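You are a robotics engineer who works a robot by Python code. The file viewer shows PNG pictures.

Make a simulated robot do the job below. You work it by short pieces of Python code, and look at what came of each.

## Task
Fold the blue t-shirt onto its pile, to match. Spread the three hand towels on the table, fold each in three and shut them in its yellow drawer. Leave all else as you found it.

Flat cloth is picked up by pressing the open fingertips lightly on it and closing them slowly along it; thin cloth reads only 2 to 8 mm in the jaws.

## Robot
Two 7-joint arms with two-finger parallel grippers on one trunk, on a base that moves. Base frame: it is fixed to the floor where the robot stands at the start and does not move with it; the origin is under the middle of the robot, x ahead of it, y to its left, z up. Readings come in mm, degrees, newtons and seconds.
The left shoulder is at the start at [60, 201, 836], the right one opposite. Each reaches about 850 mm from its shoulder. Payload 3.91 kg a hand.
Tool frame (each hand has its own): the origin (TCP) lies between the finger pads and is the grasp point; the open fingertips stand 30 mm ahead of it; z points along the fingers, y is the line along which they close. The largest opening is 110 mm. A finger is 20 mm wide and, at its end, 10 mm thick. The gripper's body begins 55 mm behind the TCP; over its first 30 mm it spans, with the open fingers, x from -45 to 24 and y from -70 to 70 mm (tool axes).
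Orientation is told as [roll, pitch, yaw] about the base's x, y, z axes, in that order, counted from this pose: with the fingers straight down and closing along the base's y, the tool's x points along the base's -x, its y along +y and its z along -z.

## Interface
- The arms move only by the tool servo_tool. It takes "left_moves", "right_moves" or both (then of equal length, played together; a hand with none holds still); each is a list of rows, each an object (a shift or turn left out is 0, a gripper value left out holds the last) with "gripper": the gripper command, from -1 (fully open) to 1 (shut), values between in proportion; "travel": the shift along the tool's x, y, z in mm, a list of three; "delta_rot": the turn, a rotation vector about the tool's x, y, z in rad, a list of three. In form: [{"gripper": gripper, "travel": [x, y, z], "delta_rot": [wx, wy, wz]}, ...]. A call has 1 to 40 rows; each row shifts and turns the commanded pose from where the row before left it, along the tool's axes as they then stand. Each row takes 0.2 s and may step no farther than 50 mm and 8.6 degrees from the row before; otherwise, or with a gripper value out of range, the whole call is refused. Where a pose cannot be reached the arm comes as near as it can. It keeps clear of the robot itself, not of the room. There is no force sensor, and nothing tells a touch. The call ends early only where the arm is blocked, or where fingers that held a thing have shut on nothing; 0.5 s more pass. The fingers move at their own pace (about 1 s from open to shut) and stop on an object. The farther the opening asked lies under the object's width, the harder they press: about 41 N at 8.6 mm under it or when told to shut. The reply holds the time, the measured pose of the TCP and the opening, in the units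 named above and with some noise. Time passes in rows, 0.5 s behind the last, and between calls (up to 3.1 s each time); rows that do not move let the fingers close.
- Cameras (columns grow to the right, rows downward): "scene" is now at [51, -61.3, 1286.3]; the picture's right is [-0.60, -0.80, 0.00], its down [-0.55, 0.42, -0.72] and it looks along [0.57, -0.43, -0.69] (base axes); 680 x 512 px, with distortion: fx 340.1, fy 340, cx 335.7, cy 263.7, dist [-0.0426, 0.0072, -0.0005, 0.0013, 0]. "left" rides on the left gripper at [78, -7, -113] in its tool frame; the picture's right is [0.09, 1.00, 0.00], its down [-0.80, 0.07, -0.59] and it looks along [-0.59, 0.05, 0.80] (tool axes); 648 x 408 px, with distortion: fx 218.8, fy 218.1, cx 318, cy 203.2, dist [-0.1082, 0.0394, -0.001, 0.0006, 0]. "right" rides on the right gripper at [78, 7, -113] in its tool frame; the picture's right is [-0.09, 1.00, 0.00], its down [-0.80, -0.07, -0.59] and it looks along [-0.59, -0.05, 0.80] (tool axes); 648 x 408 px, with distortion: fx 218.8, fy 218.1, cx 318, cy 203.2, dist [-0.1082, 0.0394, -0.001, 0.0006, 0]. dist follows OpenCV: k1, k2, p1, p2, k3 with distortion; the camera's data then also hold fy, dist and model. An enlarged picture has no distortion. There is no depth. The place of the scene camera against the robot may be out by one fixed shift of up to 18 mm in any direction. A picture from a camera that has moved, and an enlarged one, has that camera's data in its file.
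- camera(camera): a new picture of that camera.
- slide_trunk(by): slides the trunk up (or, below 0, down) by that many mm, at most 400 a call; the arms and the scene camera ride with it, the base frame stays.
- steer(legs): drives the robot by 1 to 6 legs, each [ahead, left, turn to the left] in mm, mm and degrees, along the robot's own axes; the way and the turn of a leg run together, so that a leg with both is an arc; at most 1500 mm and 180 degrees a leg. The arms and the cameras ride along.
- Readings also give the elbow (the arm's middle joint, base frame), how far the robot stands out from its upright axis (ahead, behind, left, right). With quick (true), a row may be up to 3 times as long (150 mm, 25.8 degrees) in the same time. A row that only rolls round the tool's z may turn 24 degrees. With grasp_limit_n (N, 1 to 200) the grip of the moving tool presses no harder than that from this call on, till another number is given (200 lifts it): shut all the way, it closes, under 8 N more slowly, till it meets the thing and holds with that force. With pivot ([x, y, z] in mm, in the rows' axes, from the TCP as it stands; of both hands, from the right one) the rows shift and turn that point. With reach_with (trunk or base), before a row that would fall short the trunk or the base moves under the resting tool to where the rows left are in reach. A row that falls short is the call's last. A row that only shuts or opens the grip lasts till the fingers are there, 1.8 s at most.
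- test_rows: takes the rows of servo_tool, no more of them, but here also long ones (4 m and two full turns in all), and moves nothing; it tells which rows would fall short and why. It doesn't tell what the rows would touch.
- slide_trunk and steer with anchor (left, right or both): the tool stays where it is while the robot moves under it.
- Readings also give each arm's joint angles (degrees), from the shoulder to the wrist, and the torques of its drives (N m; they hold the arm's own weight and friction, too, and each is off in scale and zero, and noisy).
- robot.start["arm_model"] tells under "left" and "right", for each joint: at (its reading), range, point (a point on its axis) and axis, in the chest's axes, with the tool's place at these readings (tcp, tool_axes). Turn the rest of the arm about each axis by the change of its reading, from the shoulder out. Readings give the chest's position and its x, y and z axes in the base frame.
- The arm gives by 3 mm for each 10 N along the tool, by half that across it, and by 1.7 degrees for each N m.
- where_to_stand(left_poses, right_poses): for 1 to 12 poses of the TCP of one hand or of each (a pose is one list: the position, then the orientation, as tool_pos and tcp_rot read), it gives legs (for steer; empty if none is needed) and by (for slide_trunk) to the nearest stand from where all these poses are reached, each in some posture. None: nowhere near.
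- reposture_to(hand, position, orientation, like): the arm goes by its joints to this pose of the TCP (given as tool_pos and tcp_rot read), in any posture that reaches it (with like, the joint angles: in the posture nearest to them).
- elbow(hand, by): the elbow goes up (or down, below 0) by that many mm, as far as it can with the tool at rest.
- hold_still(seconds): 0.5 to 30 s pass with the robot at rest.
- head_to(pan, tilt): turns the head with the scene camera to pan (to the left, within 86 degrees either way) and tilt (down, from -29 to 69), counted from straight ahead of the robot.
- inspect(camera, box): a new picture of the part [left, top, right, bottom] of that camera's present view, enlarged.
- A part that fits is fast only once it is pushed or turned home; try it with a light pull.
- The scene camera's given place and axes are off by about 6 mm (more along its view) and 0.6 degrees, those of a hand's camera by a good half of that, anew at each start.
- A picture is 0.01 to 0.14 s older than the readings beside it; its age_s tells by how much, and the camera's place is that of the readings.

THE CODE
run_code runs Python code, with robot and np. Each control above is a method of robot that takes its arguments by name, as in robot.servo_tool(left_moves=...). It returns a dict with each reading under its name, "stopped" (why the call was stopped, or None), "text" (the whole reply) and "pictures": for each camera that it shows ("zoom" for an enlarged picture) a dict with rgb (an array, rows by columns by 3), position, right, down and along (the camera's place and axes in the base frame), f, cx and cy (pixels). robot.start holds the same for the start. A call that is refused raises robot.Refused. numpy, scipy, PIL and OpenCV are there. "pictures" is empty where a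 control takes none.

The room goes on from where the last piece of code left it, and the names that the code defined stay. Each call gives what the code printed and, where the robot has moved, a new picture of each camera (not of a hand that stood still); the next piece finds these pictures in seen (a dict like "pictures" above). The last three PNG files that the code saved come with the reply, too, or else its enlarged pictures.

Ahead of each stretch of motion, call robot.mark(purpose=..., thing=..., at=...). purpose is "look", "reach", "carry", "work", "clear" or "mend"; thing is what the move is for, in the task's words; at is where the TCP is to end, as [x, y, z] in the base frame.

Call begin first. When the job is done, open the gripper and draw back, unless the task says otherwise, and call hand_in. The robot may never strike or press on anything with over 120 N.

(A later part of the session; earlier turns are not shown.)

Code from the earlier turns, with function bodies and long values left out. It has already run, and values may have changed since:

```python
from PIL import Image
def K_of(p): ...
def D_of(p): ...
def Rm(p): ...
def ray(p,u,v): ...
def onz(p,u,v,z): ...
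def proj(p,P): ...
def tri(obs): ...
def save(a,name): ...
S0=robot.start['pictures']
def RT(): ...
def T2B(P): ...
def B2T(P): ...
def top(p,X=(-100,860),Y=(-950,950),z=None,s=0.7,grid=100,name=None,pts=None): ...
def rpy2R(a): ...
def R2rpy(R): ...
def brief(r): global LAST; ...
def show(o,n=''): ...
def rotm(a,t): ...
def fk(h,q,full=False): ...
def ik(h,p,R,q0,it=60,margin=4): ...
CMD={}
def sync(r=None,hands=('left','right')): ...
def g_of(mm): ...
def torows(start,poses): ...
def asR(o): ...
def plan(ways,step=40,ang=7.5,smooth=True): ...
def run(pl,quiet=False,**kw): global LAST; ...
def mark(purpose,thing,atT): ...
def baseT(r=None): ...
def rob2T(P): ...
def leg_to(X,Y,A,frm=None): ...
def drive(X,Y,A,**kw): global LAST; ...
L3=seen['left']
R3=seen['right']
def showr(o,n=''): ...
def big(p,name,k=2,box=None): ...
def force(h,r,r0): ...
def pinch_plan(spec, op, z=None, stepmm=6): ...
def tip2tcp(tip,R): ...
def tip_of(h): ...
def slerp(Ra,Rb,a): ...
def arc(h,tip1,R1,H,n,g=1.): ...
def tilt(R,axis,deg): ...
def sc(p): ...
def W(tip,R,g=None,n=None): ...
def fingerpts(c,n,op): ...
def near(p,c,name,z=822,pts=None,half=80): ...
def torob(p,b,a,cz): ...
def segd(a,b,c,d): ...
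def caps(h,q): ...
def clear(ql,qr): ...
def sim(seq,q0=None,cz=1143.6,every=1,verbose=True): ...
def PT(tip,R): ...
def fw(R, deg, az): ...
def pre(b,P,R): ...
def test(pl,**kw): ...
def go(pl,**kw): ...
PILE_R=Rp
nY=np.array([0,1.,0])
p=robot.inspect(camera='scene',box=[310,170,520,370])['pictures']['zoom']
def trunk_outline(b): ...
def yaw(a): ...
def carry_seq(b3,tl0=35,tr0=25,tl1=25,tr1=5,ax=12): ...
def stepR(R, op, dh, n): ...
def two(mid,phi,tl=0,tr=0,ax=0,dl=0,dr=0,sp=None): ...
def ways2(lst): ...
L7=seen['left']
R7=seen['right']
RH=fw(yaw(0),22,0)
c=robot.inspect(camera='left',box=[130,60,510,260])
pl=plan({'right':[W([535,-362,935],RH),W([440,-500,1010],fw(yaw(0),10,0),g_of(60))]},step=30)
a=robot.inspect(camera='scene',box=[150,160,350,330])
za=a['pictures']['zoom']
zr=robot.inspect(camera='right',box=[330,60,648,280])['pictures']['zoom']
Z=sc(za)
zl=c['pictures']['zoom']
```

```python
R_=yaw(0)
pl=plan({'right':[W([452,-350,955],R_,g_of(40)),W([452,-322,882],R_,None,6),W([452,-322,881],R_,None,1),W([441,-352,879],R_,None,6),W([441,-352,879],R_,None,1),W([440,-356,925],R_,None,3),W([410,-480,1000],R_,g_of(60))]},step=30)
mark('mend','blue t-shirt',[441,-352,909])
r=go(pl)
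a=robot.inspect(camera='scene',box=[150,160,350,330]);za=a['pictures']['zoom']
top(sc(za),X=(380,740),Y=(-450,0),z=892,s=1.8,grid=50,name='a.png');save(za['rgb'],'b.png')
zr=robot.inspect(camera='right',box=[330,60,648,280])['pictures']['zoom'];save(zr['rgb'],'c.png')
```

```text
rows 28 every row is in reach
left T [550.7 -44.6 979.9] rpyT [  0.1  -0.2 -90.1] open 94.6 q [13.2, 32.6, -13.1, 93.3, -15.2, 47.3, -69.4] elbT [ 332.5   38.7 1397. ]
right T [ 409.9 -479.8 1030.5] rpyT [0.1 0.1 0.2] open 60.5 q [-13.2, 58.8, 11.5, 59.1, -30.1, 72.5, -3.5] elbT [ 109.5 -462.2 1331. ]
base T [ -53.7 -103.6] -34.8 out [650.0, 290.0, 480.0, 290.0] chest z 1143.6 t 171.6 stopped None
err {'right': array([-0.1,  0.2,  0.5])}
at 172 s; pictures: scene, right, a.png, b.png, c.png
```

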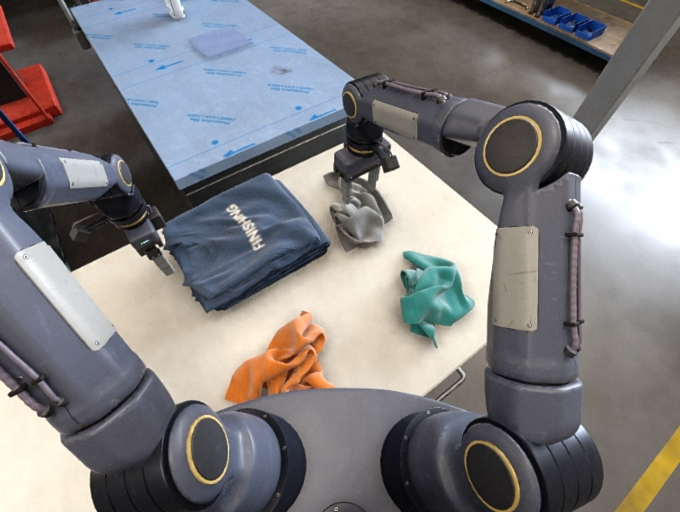

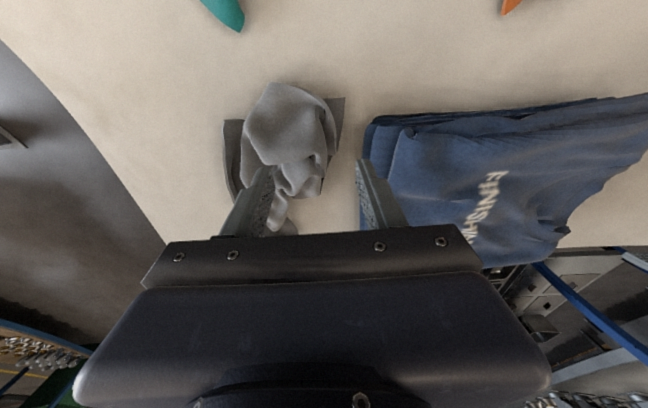

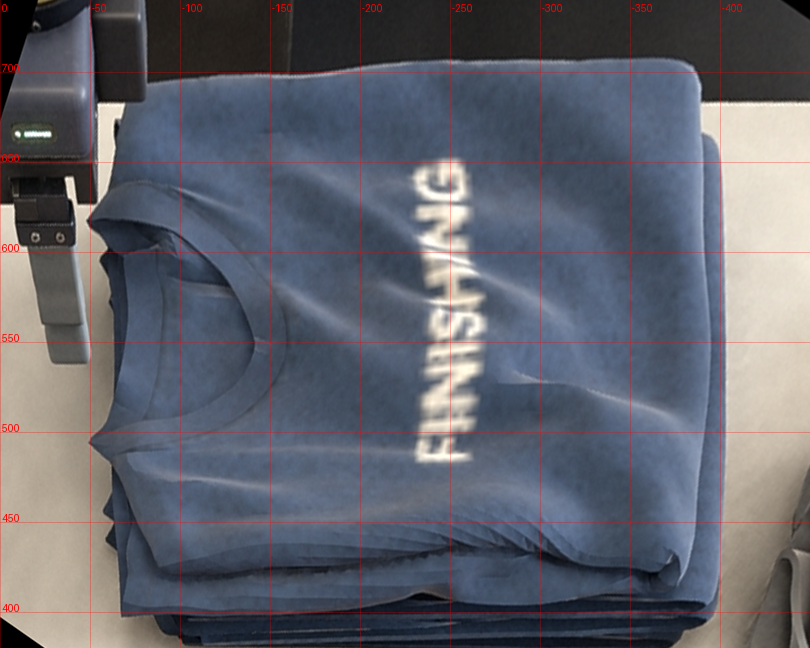

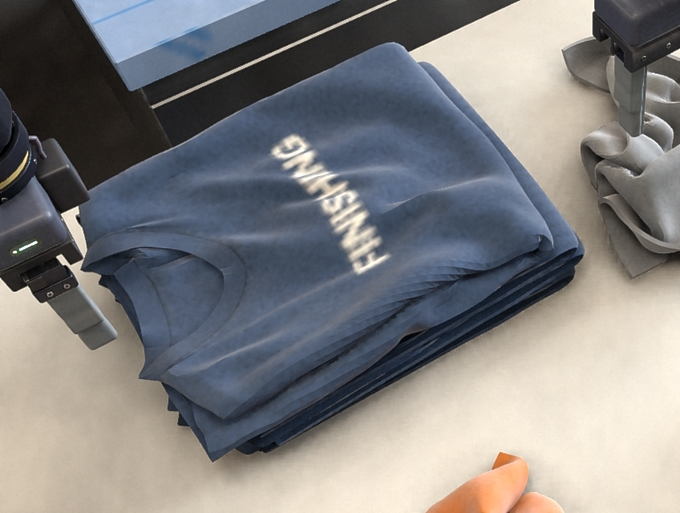

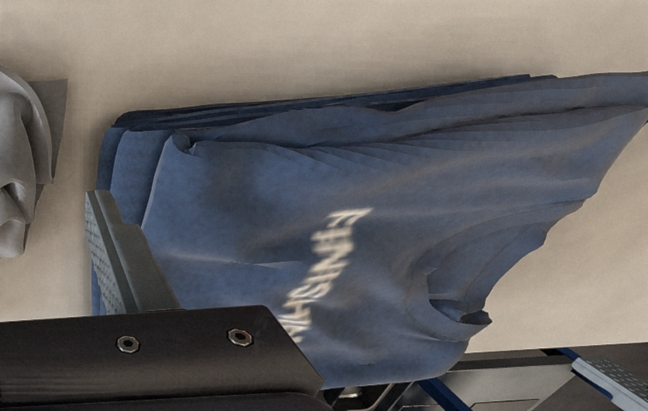

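```python
ZO=robot.inspect(camera='scene',box=[210,300,350,410])['pictures']['zoom']
ZG=robot.inspect(camera='scene',box=[300,165,420,260])['pictures']['zoom']
ZTl=robot.inspect(camera='scene',box=[365,240,515,355])['pictures']['zoom']
```

```text
at 172 s; pictures: 214_zoom.png, 215_zoom.png, 216_zoom.png
```

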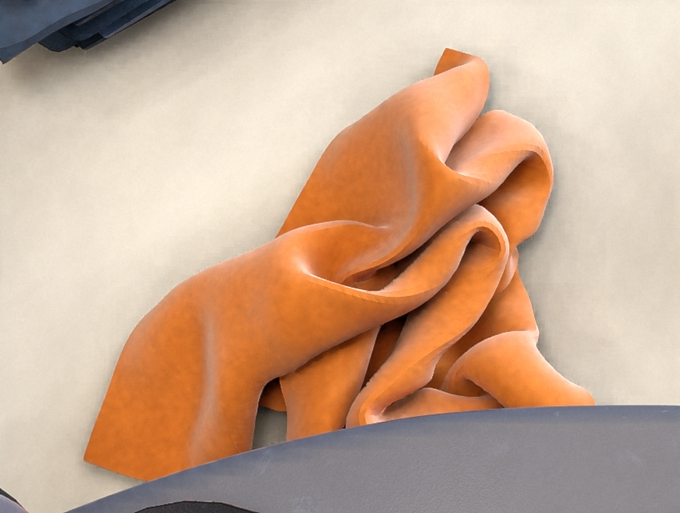

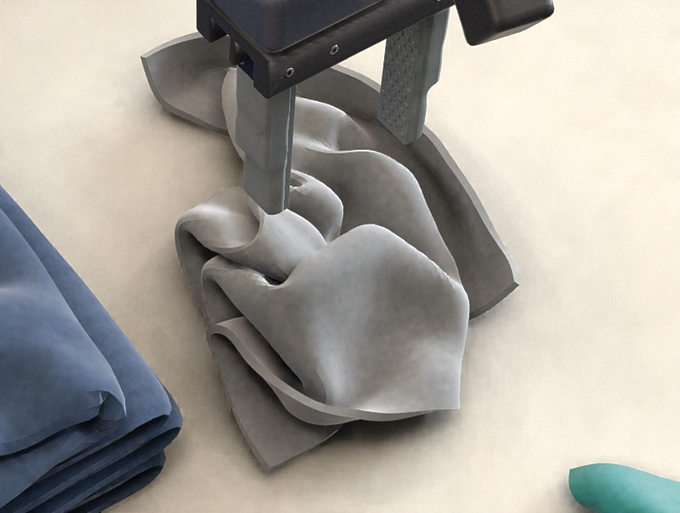

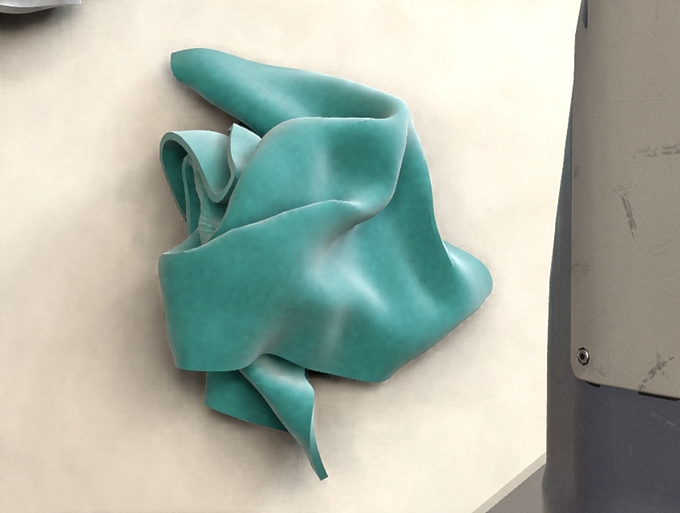

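```python
def crop(p,box,k): 
    a=p['rgb'][box[1]:box[3],box[0]:box[2]];return Image.fromarray(a).resize((int(a.shape[1]*k),int(a.shape[0]*k)),Image.LANCZOS)
ims=[crop(R7,(455,0,648,130),3.3),crop(L7,(0,115,180,250),3.3),crop(PILE_R,(395,85,595,255),2.8),crop(R3,(0,0,170,145),3.3)]
M=Image.new('RGB',(1300,960));[M.paste(im,((i%2)*650,(i//2)*470)) for i,im in enumerate(ims)];M.save('a.png')
zl=robot.inspect(camera='left',box=[0,55,200,255])['pictures']['zoom'];save(zl['rgb'],'b.png')
top(sc(ZO),X=(150,400),Y=(-320,20),z=835,s=2.5,grid=50,name='c.png')
```

```text
at 172 s; pictures: a.png, b.png, c.png
```

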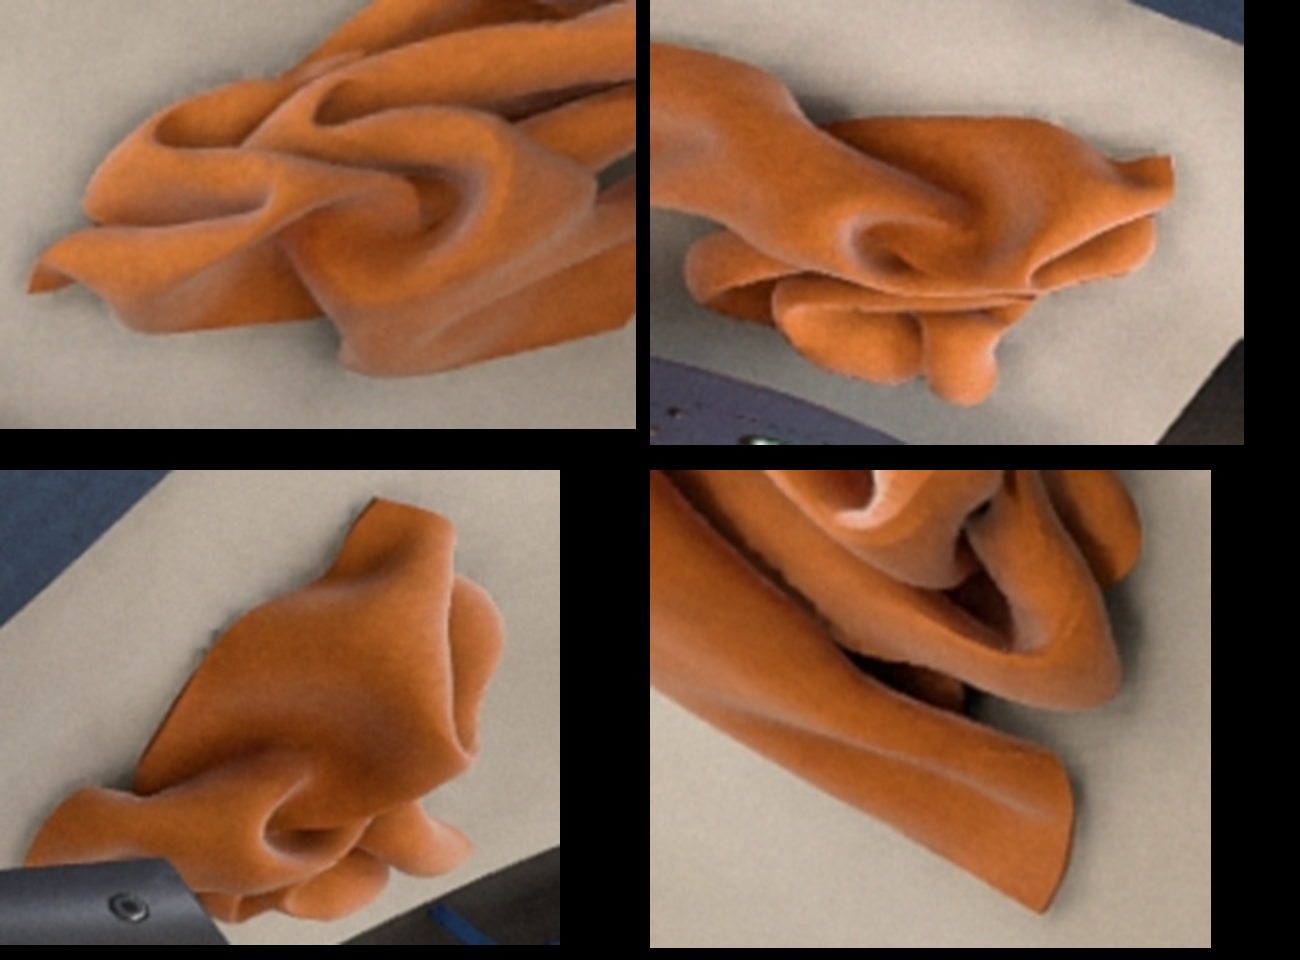

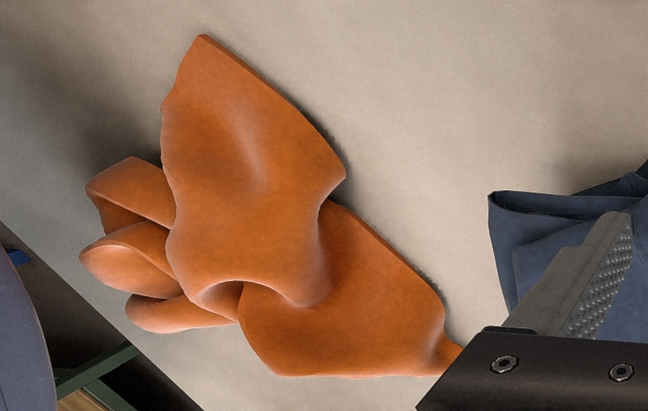

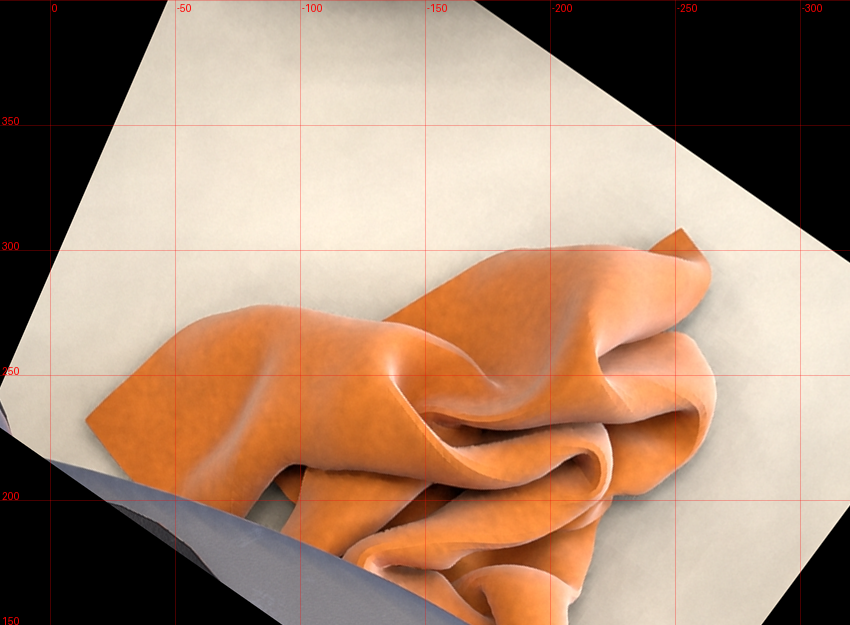

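```python
show([(sc(ZO),445,48),(PILE_R,529,95.5),(L7,158,162.5),(R7,464,88.5)],'O2')
show([(sc(ZO),84,460),(zl,202,35)],'O1')
show([(sc(ZO),487,65),(PILE_R,556.5,104)],'O2 ridge')
mark('reach','orange hand towel',[250,-40,950])
drive(-205,-135,0)
nL=np.array([-0.17,-0.985,0])
pl=plan({'left':[W([232,-42,885],yaw(-10),g_of(42))],'right':[W([295,-247,900],yaw(0),g_of(60))]},step=35)
r=go(pl)
L=robot.camera(camera='left')['pictures']['left'];R=robot.camera(camera='right')['pictures']['right']
near(L,[232,-42],'a.png',z=826,pts=fingerpts(np.array([232,-42,0]),nL,42));near(R,[295,-247],'b.png',z=826,pts=fingerpts(np.array([295,-247,0]),nY,60))
```

```text
O2 [ 315.  -254.   819.6] [0.7, 2.7, 1.6, 0.7] base [ 786.8 -561.7  819.6]
O1 [237.4 -10.9 816. ] [0.5, 0.5] base [ 786.3 -306.6  816. ]
O2 ridge [ 289.5 -264.2  831.1] [1.3, 1.3] base [ 759.4 -563.7  831.1]
left T [253.9 266.4 979.1] rpyT [  0.   -0.1 -54.7] open 94.6 q [13.2, 32.7, -13.1, 93.2, -15.2, 47.3, -69.4] elbT [  27.3  207.3 1397. ]
right T [ 391.2 -169.5 1029.1] rpyT [ 0.1  0.2 35.6] open 60.5 q [-13.2, 59.0, 11.5, 58.9, -30.2, 72.6, -3.5] elbT [ 136.5 -328.8 1330. ]
base T [-208.8 -131.6] 0.6 out [650.0, 290.0, 480.0, 290.0] chest z 1143.6 t 173.8 stopped None
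rows 10 every row is in reach
left T [230.8 -42.2 915.9] rpyT [ -0.1  -0.2 -10. ] open 41.8 q [-32.2, 51.6, -22.7, 105.6, -3.0, 30.7, 8.8] elbT [  75.    10.5 1389. ]
right T [ 293.8 -246.9  930.7] rpyT [-0.1  0.  -0.1] open 60.5 q [-10.6, 50.2, -1.1, 93.4, -28.3, 43.4, 32.3] elbT [ 108.8 -360.6 1363. ]
base T [-208.9 -131.6] 0.6 out [560.0, 290.0, 300.0, 290.0] chest z 1143.6 t 176.9 stopped None
err {'left': array([-1.2, -0.2,  0.9]), 'right': array([-1.2,  0.1,  0.7])}
at 177 s; pictures: scene, right, left, a.png, b.png
```

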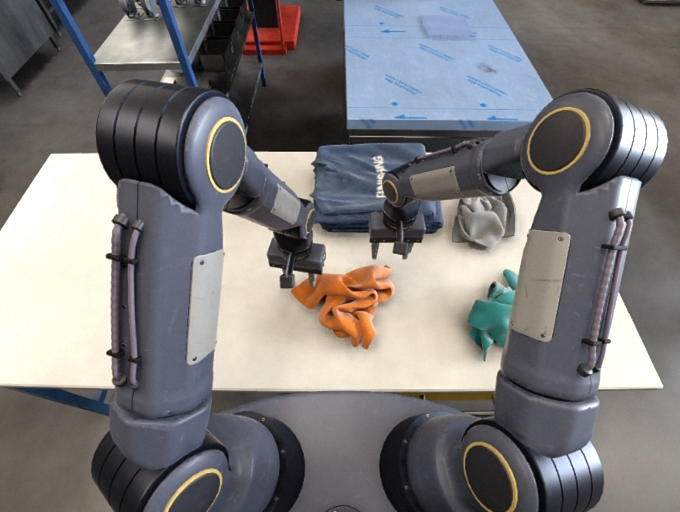

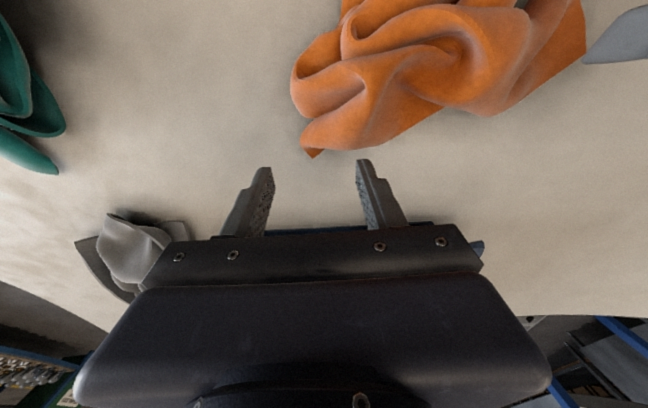

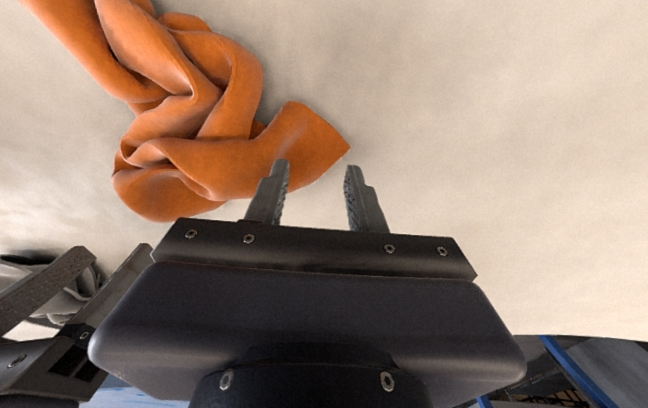

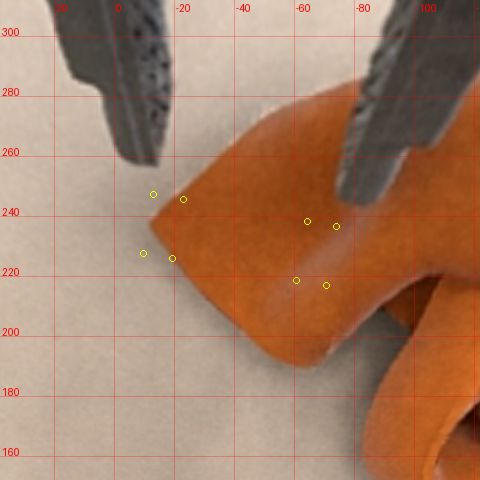

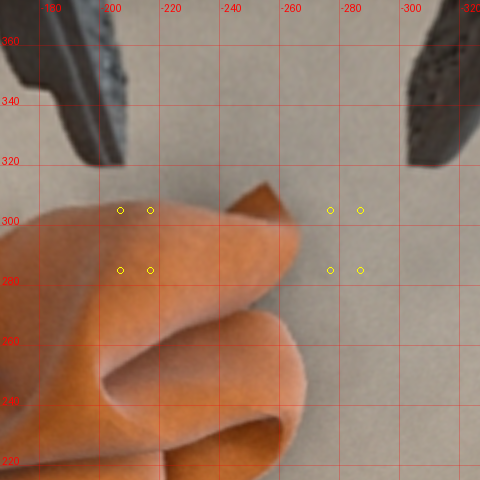

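```python
cL=np.array([236,-43,0.]);cR=np.array([299,-251,0.])
r=go(plan({'left':[W(cL+[0,0,850],yaw(-10)),W(cL+[0,0,821.5],yaw(-10),None,4)],'right':[W(cR+[0,0,865],yaw(0),g_of(48)),W(cR+[0,0,821.5],yaw(0),None,4)]},step=20))
mark('work','orange hand towel',cL+[0,0,853])
pl=pinch_plan({'left':nL*10},42);pl.update(pinch_plan({'right':[0,0,0]},48));pl['left']=[pl['left'][0]]+pl['left']
r=run(pl)
r=go(plan({'left':[W([238,-35,900],yaw(-10))],'right':[W([295,-262,900],yaw(0))]},step=20))
a=robot.inspect(camera='left',box=[230,80,410,200]);a=robot.inspect(camera='right',box=[230,80,410,200])
```

```text
rows 6 every row is in reach
left T [235.2 -43.5 854.3] rpyT [ -0.2  -0.3 -10. ] open 41.8 q [-27.9, 61.0, -20.8, 102.7, -2.4, 23.5, 8.2] elbT [ 112.4   -1.7 1346. ]
right T [ 297.6 -250.7  853.5] rpyT [-0.   0.1 -0. ] open 48.5 q [-8.5, 60.5, -3.7, 90.7, -30.1, 35.0, 32.8] elbT [ 145.4 -346.9 1315. ]
base T [-208.9 -131.6] 0.6 out [560.0, 290.0, 300.0, 290.0] chest z 1143.9 t 178.4 stopped None
err {'left': array([-0.8, -0.5,  2.8]), 'right': array([-1.4,  0.3,  2. ])}
left T [233.8 -52.8 853.8] rpyT [ -0.1  -0.4 -10. ] open 4.6 q [-29.3, 61.6, -20.8, 102.5, -2.0, 23.5, 9.4] elbT [ 110.8   -9.6 1345. ]
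right T [ 298.9 -250.2  853.5] rpyT [0.4 0.1 0.1] open 4.3 q [-8.1, 60.6, -3.3, 90.3, -29.8, 35.1, 32.3] elbT [ 145.  -349.1 1314. ]
base T [-208.9 -131.6] 0.6 out [560.0, 290.0, 300.0, 290.0] chest z 1143.7 t 180.6 stopped None
err {'left': array([-0.5,  0. ,  2.3]), 'right': array([-0.1,  0.8,  2. ])}
rows 5 every row is in reach
left T [237.3 -36.  931.6] rpyT [ -0.3  -0.4 -10.1] open 4.3 q [-32.7, 49.6, -24.1, 104.9, -1.7, 33.2, 6.5] elbT [  68.1   15.7 1397. ]
right T [ 294.4 -260.2  931.7] rpyT [ 0.2  0.2 -0. ] open 4.3 q [-9.2, 49.3, -1.5, 93.8, -27.5, 43.2, 29.9] elbT [ 107.1 -368.5 1365. ]
base T [-208.9 -131.6] 0.6 out [560.0, 290.0, 300.0, 300.0] chest z 1143.8 t 182.2 stopped None
err {'left': array([-0.7, -1. ,  1.6]), 'right': array([-0.6,  1.8,  1.7])}
at 182 s; pictures: scene, right, left, 229_zoom.png, 230_zoom.png
```

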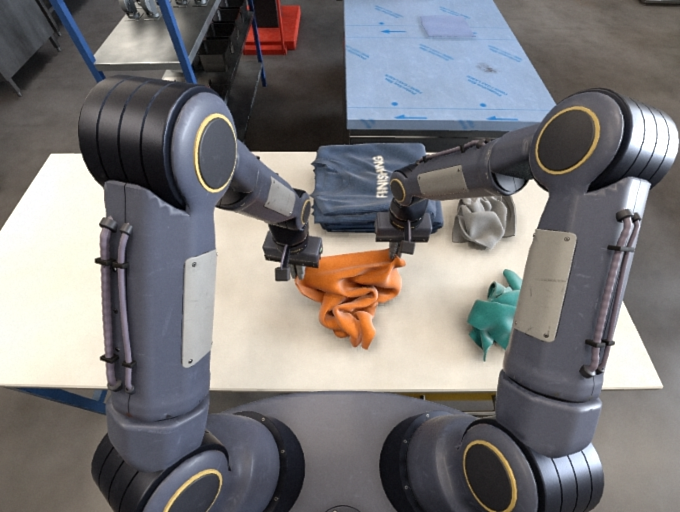

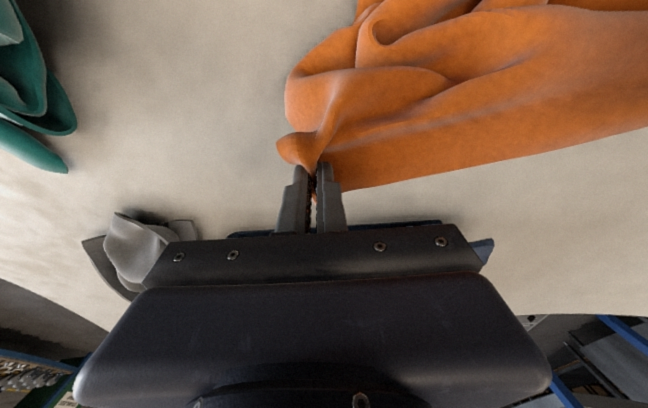

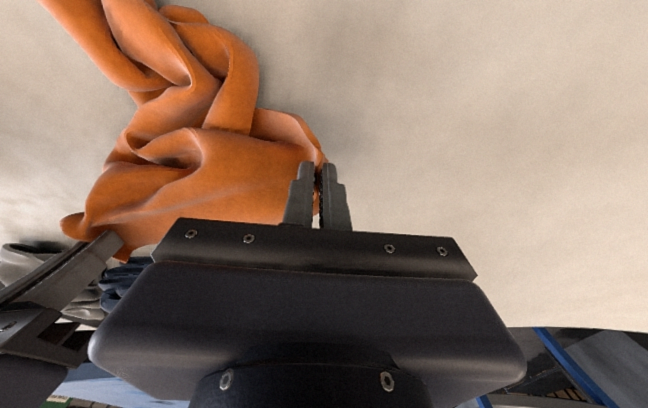

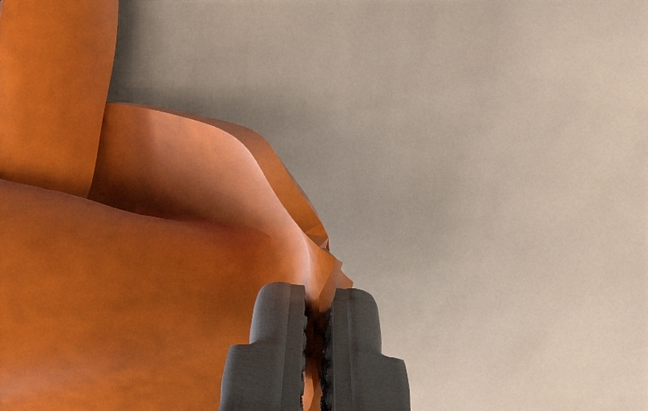

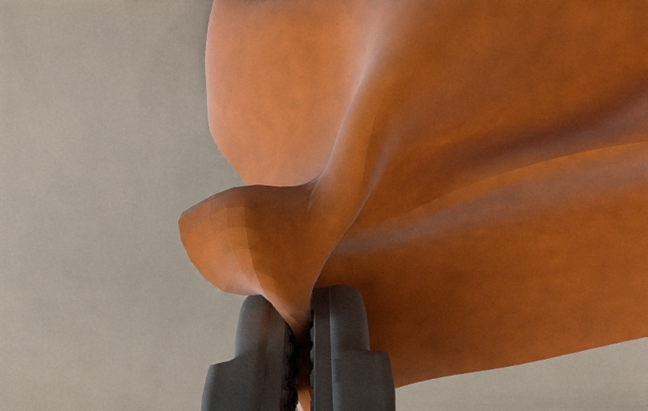

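```python
def pair(mid,sp,t,yl=0,yr=0):
    mid=np.array(mid,float);return W(mid+[0,sp/2,0],fw(yaw(yl),t,0)),W(mid-[0,sp/2,0],fw(yaw(yr),t,0))
lst=[(W([232,-36,980],fw(yaw(-5),10,0)),W([262,-256,980],fw(yaw(0),10,0))),pair([225,-140,1150],222,35),pair([230,-135,1370],224,60)]
pl=plan(ways2(lst),step=32)
mark('work','orange hand towel',pl['left'][-1][0])
r=go(pl)
```

```text
rows 16 every row is in reach
left T [ 201.9  -23.7 1386.6] rpyT [  0.2 -60.   -0.3] open 4.3 q [-107.4, -11.1, -48.5, 104.7, -71.0, 70.0, 64.6] elbT [-131.6  241.9 1434. ]
right T [ 201.6 -246.2 1386.6] rpyT [ -0.1 -59.9   0.2] open 4.3 q [-42.6, -8.2, 6.0, 105.3, -61.0, 60.2, 59.1] elbT [-180.1 -478.5 1447. ]
base T [-208.9 -131.6] 0.6 out [440.0, 290.0, 450.0, 420.0] chest z 1143.7 t 186.0 stopped None
err {'left': array([-2.1, -0.7,  1.6]), 'right': array([-2.4,  0.8,  1.6])}
at 186 s; pictures: scene, right, left
```

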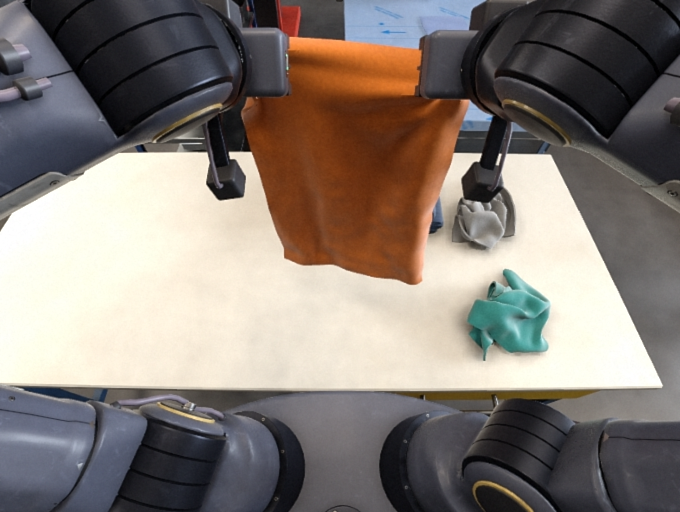

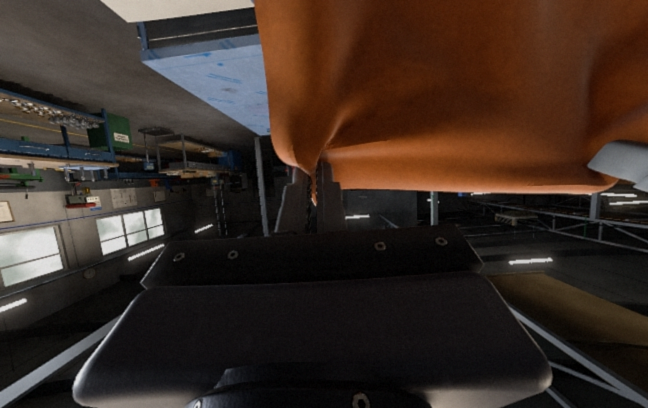

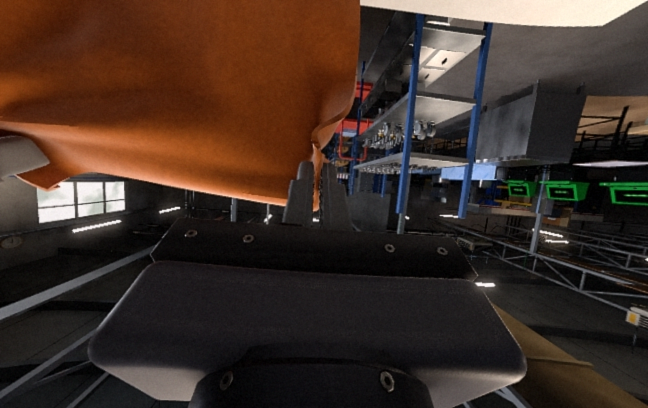

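```python
def onx(p,u,v,X):
    o,d=ray(p,u,v);o=B2T(o);d=RT().T@d;return o+d*(X-o[0])/d[0]
S=sc(seen['scene']);print(onx(S,285,258,225),onx(S,421,283,225),onx(S,350,270,225))
mark('carry','orange hand towel',[-20,560,1386])
drive(-470,455,0)
m=(tip_of('left')+tip_of('right'))/2;print(m)
lst=[pair([-50,505,1180],224,45),pair([-45,560,1010],224,25)]
pl=plan(ways2(lst),step=32)
mark('work','orange hand towel',pl['left'][-1][0])
r=go(pl)
```

```text
[225.  -19.8 990.3] [ 225.  -318.9  888.6] [ 225.  -154.1  944.5]
left T [ -51.3  559.3 1386.9] rpyT [  0.3 -60.   -1.2] open 4.3 q [-107.3, -11.4, -48.4, 104.8, -71.0, 70.0, 64.2] elbT [-382.1  829.7 1433. ]
right T [ -53.4  336.2 1386.8] rpyT [  0.  -59.9  -0.5] open 4.3 q [-42.6, -8.1, 6.0, 105.2, -61.0, 60.1, 59.0] elbT [-438.8  108.8 1447. ]
base T [-465.   455.9] 0.2 out [440.0, 290.0, 450.0, 420.0] chest z 1143.7 t 189.8 stopped None
[ -26.4  447.5 1371.8]
rows 13 every row is in reach
left T [ -58.4  673.1 1036.4] rpyT [ -0.2 -24.8  -0.5] open 4.3 q [-120.6, -31.1, -105.3, 131.3, -83.7, 50.3, 66.9] elbT [-313.1  896.6 1364. ]
right T [ -57.1  450.5 1038.7] rpyT [  0.2 -25.2   0.1] open 4.3 q [-36.2, 33.1, 4.1, 118.6, -62.9, 37.4, 89.1] elbT [-254.4  258.5 1447. ]
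base T [-465.  456.] 0.2 out [430.0, 290.0, 520.0, 300.0] chest z 1143.3 t 193.2 stopped None
err {'left': array([-0.7,  1.1, -0.8]), 'right': array([0.6, 2.5, 1.5])}
at 193 s; pictures: scene, right, left
```

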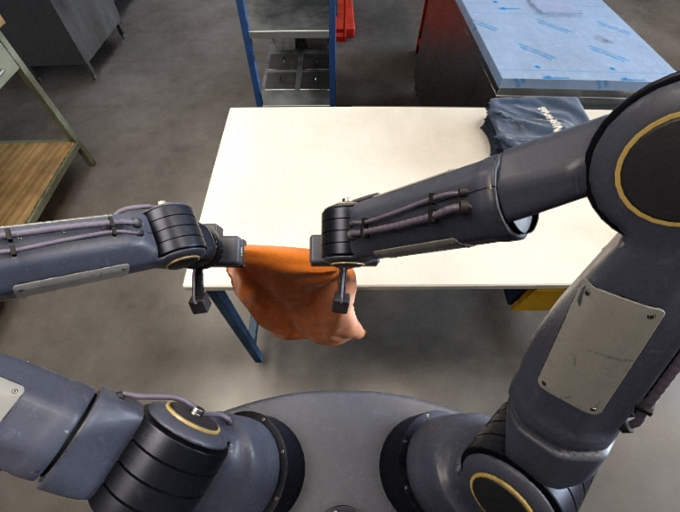

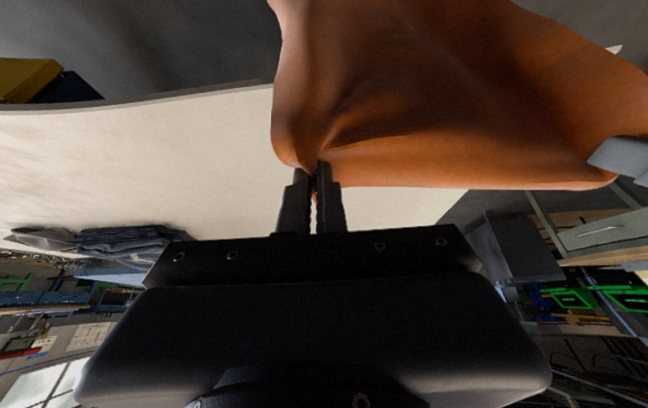

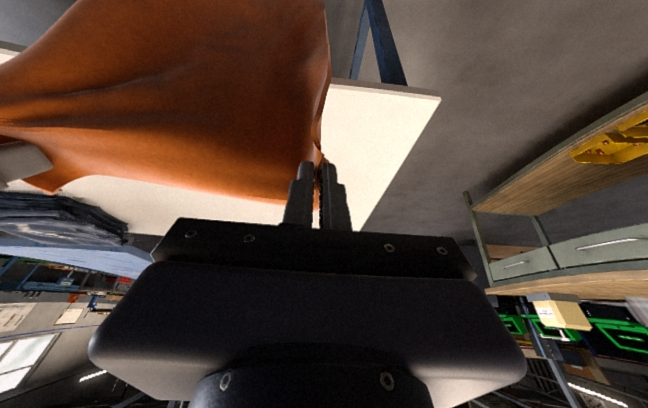

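```python
lst=[pair([40,560,915],224,18),pair([215,560,865],224,15)]
r=go(plan(ways2(lst),step=26),quiet=True)
mark('work','orange hand towel',[505,672,894])
drive(-180,455,0)
p=robot.inspect(camera='scene',box=[120,150,400,400])['pictures']['zoom']
top(sc(p),X=(0,650),Y=(350,800),z=824,s=1.3,grid=50,name='a.png')
```

```text
rows 13 left hand would fall short: row 8, 9, 10, 11, 12, 13 (row 8: joint 1, 2 at its end (1 is at the shoulder); short by 21.0 mm and 0.0 degrees; another posture of the arm reaches the last pose; with reach_with the robot looks for a place from which the rows are in reach)
Traceback (most recent call last):
  File "code76", line 3, in <module>
    r=go(plan(ways2(lst),step=26),quiet=True)
  File "code36", line 10, in go
    if not test(pl): raise RuntimeError('not in reach')
                     ^^^^^^^^^^^^^^^^^^^^^^^^^^^^^^^^^^
RuntimeError: not in reach
at 195 s; pictures: scene
```

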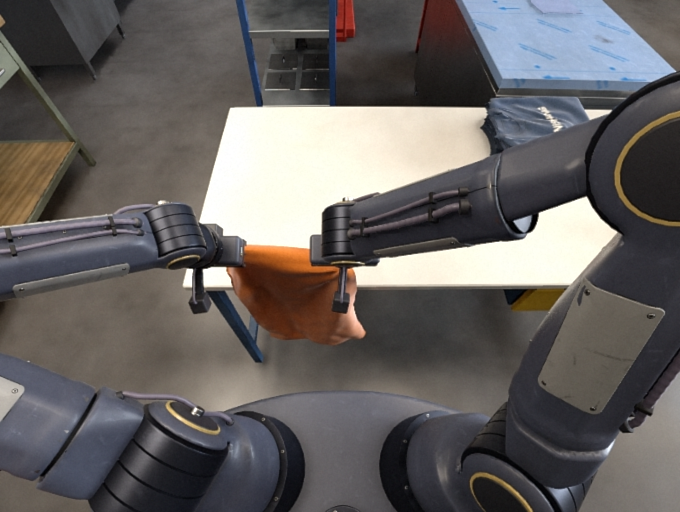

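```python
for X,t in((120,30),(90,30),(60,25),(40,25)):
    lst=[pair([10,560,940],224,t),pair([X,560,868],224,t)]
    pl=plan(ways2(lst),step=26)
    if test(pl): break
print(X,t)
```

```text
rows 10 every row is in reach
120 30
at 195 s; pictures: scene
```

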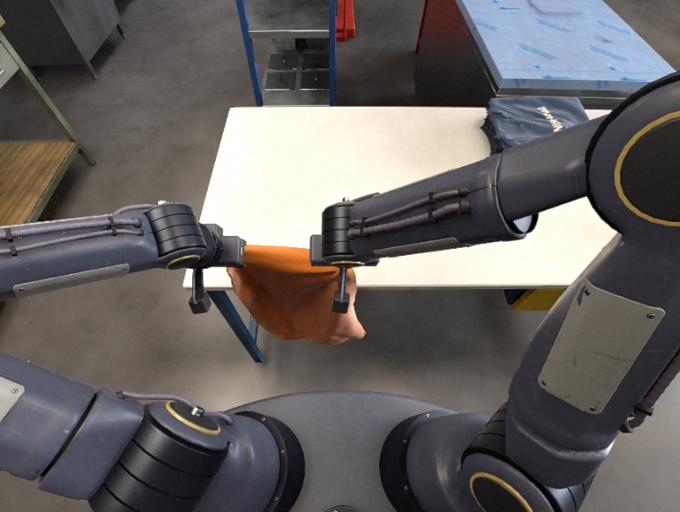

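```python
r=run(pl,quiet=True)
mark('work','orange hand towel',[505,672,894])
drive(-70,455,0)
p=robot.inspect(camera='scene',box=[120,150,400,400])['pictures']['zoom']
top(sc(p),X=(0,650),Y=(350,800),z=824,s=1.3,grid=50,name='a.png')
```

```text
left T [502.2 664.8 892.9] rpyT [ -0.2 -30.   -0.5] open 4.3 q [-129.3, -80.9, -110.6, 102.0, -123.6, 66.1, 58.7] elbT [ 208.   910.9 1107. ]
right T [500.1 442.7 894.2] rpyT [  0.1 -29.9  -0.1] open 4.3 q [-26.7, 64.1, -7.2, 91.5, -82.7, 22.1, 96.9] elbT [ 262.7  325.  1331. ]
base T [-69.  448.8] -0.7 out [590.0, 290.0, 530.0, 290.0] chest z 1144.8 t 200.3 stopped None
at 200 s; pictures: scene, right, left, a.png
```

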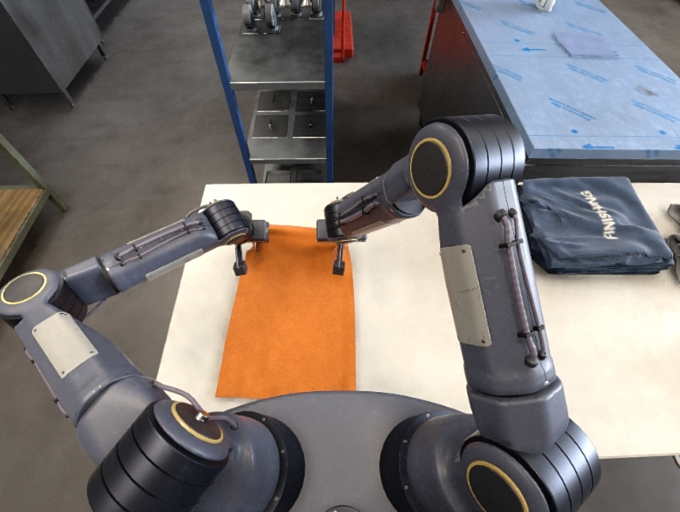

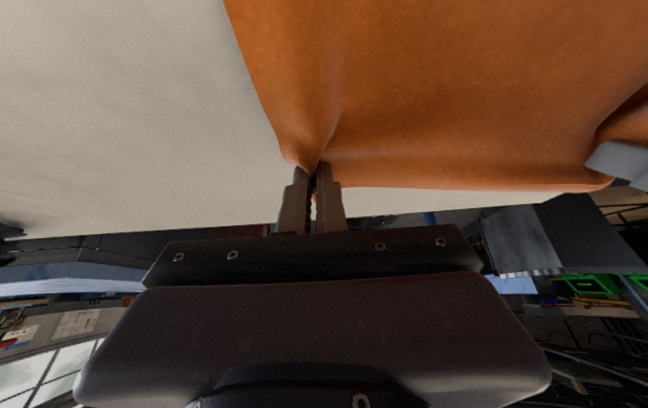

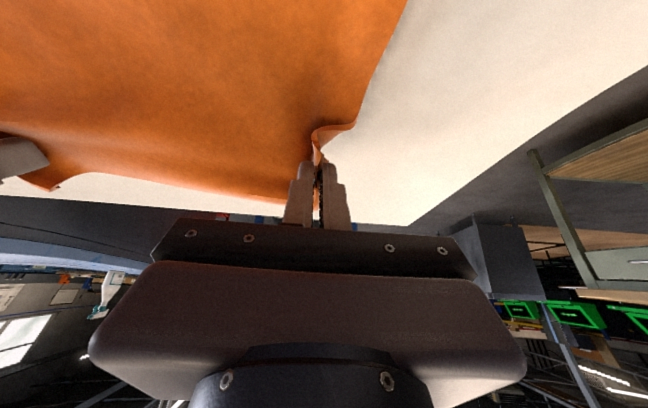

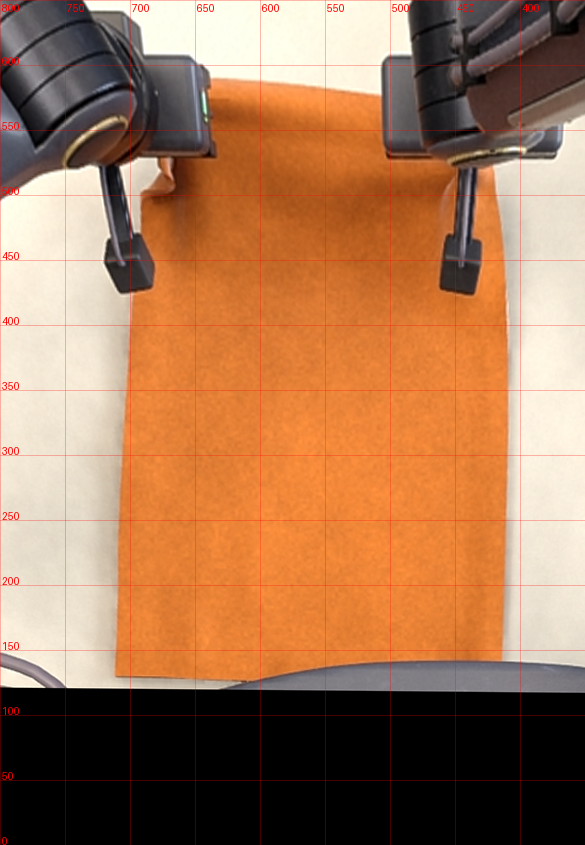

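```python
tl,tr=tip_of('left'),tip_of('right');Rl=CMD['left'][1];Rr=CMD['right'][1];print(tl,tr)
tl[2]=tr[2]=833
pl=plan({'left':[W(tl+[2,0,0],Rl,None,3),W(tl+[2,26,-2],Rl,g_of(60),6),W(tl+[-5,40,60],Rl,None,3),W(tl+[-70,45,130],Rl,None,3)],
         'right':[W(tr+[2,0,0],Rr,None,3),W(tr+[2,-26,-2],Rr,g_of(60),6),W(tr+[-5,-40,60],Rr,None,3),W(tr+[-70,-110,130],fw(yaw(0),10,0),None,3)]},step=35)
mark('clear','orange hand towel',pl['left'][-1][0])
r=go(pl)
p=robot.inspect(camera='scene',box=[120,150,400,400])['pictures']['zoom']
top(sc(p),X=(100,650),Y=(350,800),z=824,s=1.3,grid=50,name='a.png')
```

```text
[517.1 664.6 866.9] [515.1 442.7 868.2]
rows 16 every row is in reach
left T [431.6 708.8 989.3] rpyT [ -0.3 -29.7  -0.3] open 60.2 q [-117.9, -61.4, -101.7, 117.2, -106.7, 65.5, 58.3] elbT [ 135.9  953.  1205. ]
right T [439.6 331.  993.3] rpyT [  0.1 -10.   -0.1] open 60.5 q [-3.1, 41.2, 14.1, 99.1, -46.3, 44.9, 46.0] elbT [ 211.7  171.4 1387. ]
base T [-68.9 448.8] -0.7 out [540.0, 290.0, 580.0, 350.0] chest z 1143.4 t 204.7 stopped None
err {'left': array([-0.5, -1. ,  0.3]), 'right': array([-0.3, -1.8,  0.8])}
at 205 s; pictures: scene, right, left, a.png
```

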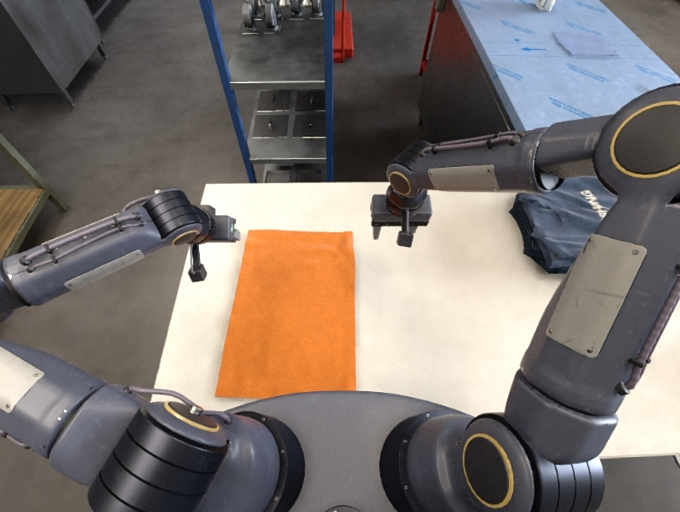

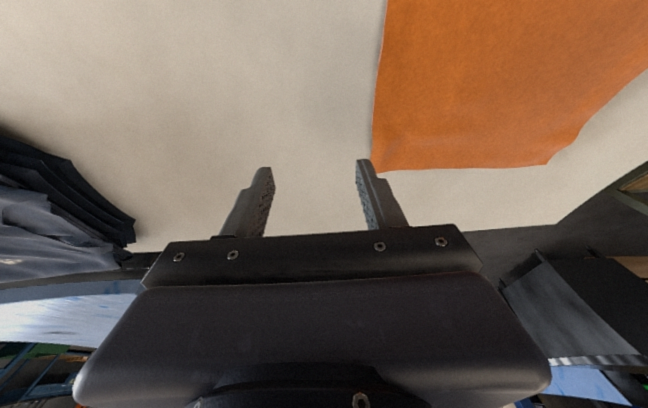

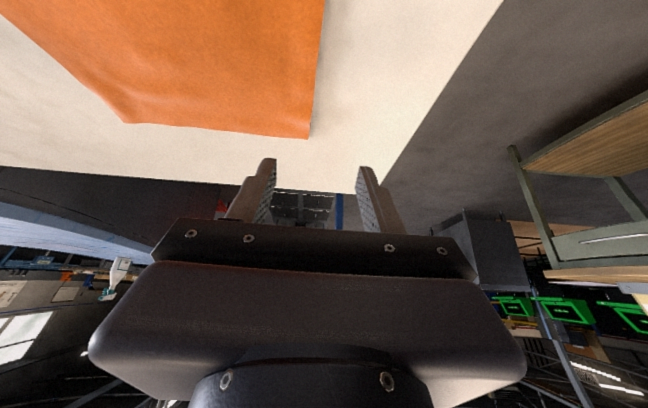

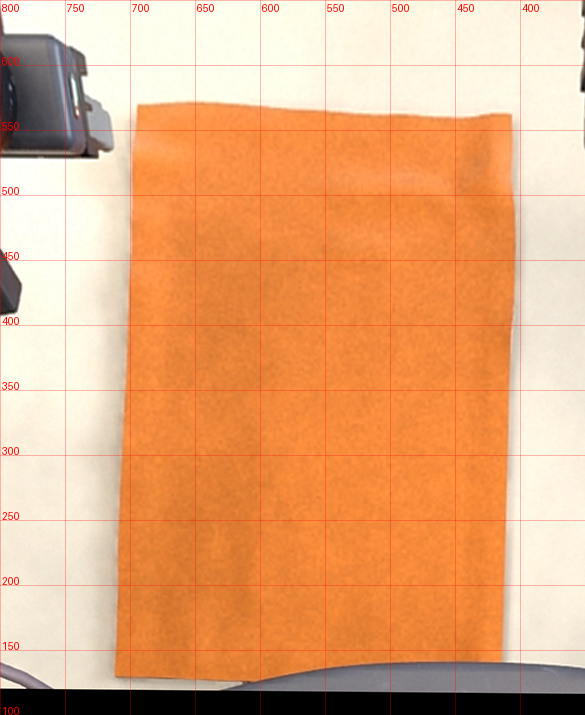

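```python
def reposture(h,PT_,R,like):
    r=robot.reposture_to(hand=h,position=[float(x) for x in T2B(PT_)],orientation=[float(x) for x in R2rpy(RT()@R)],like=like);brief(r);sync(r,[h]);return r
hd=baseT()[1]
mark('reach','teal hand towel',rob2T([400,260,1060]))
reposture('left',rob2T([400,260,1060]),yaw(hd),[0,20,-5,105,-22,55,0])
mark('reach','teal hand towel',[150,-250,1060])
r=robot.steer(legs=[leg_to(-245,200,0),leg_to(-245,-500,0,frm=(np.array([-245,200.]),0))]);brief(r);sync(r)
ZT2=robot.inspect(camera='scene',box=[290,245,420,360])['pictures']['zoom']
```

```text
left T [ 333.8  703.5 1060.6] rpyT [-0.2  0.  -0.7] open 60.2 q [-3.5, 15.8, -6.1, 112.5, -23.0, 53.1, 11.6] elbT [  86.8  757.  1453. ]
right T [439.5 330.6 992.8] rpyT [  0.1 -10.   -0.1] open 60.5 q [-3.1, 41.4, 13.9, 99.2, -46.5, 44.5, 46.2] elbT [ 213.7  172.  1388. ]
base T [-68.9 448.8] -0.7 out [540.0, 290.0, 370.0, 350.0] chest z 1145.5 t 208.9 stopped None
left T [ 145.9 -263.5 1060.3] rpyT [-0.2 -0.1 -1.8] open 60.2 q [-3.6, 15.9, -6.2, 112.4, -23.0, 53.1, 11.6] elbT [ -99.9 -205.5 1453. ]
right T [ 244.3 -638.3  992.8] rpyT [  0.1 -10.   -1.1] open 60.5 q [-3.1, 41.5, 13.9, 99.1, -46.5, 44.5, 46.2] elbT [  15.2 -793.2 1388. ]
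base T [-263.7 -506.3] -1.5 out [540.0, 290.0, 370.0, 350.0] chest z 1145.5 t 214.6 stopped None
at 215 s; pictures: scene, right, left, 253_zoom.png
```

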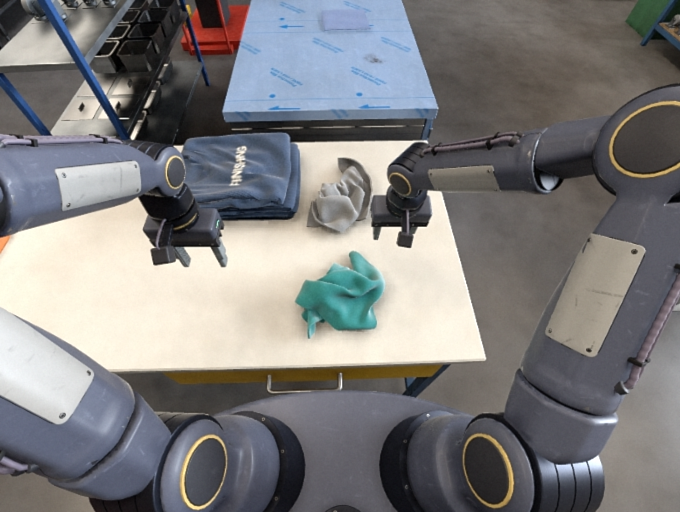

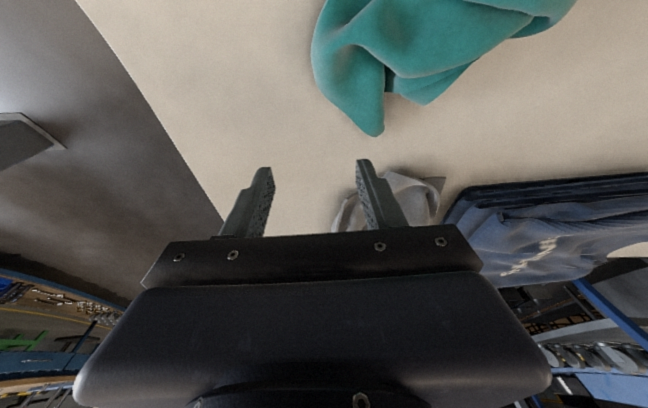

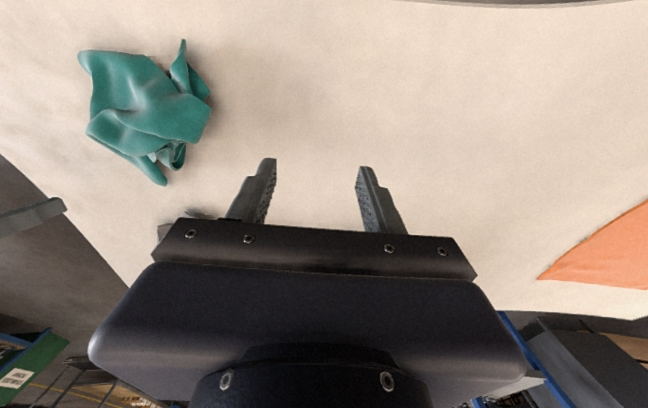

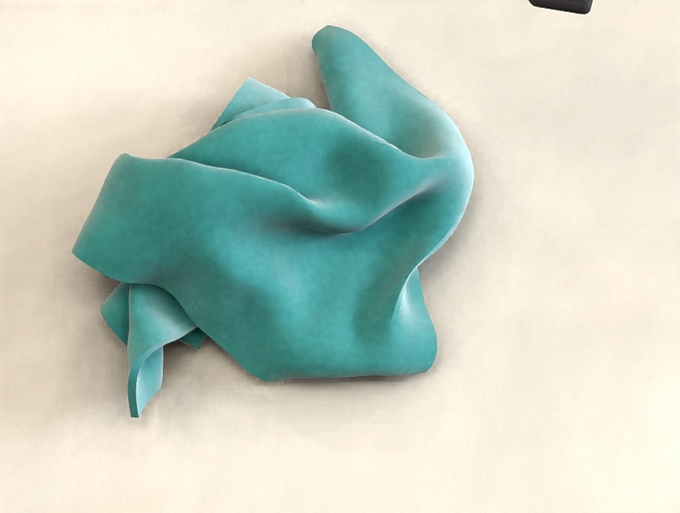

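```python
zl=robot.inspect(camera='left',box=[60,25,240,200])['pictures']['zoom']
zr=robot.inspect(camera='right',box=[300,0,590,150])['pictures']['zoom']
crop(R3,(0,0,10,10),1)
M=Image.new('RGB',(1300,700));M.paste(crop(L3 if False else S0['right'],(0,300,130,408),4),(0,0));M.paste(Image.fromarray(ZTl['rgb']),(600,0));M.save('a.png')
save(zl['rgb'],'b.png');save(zr['rgb'],'c.png')
```

```text
at 215 s; pictures: a.png, b.png, c.png
```

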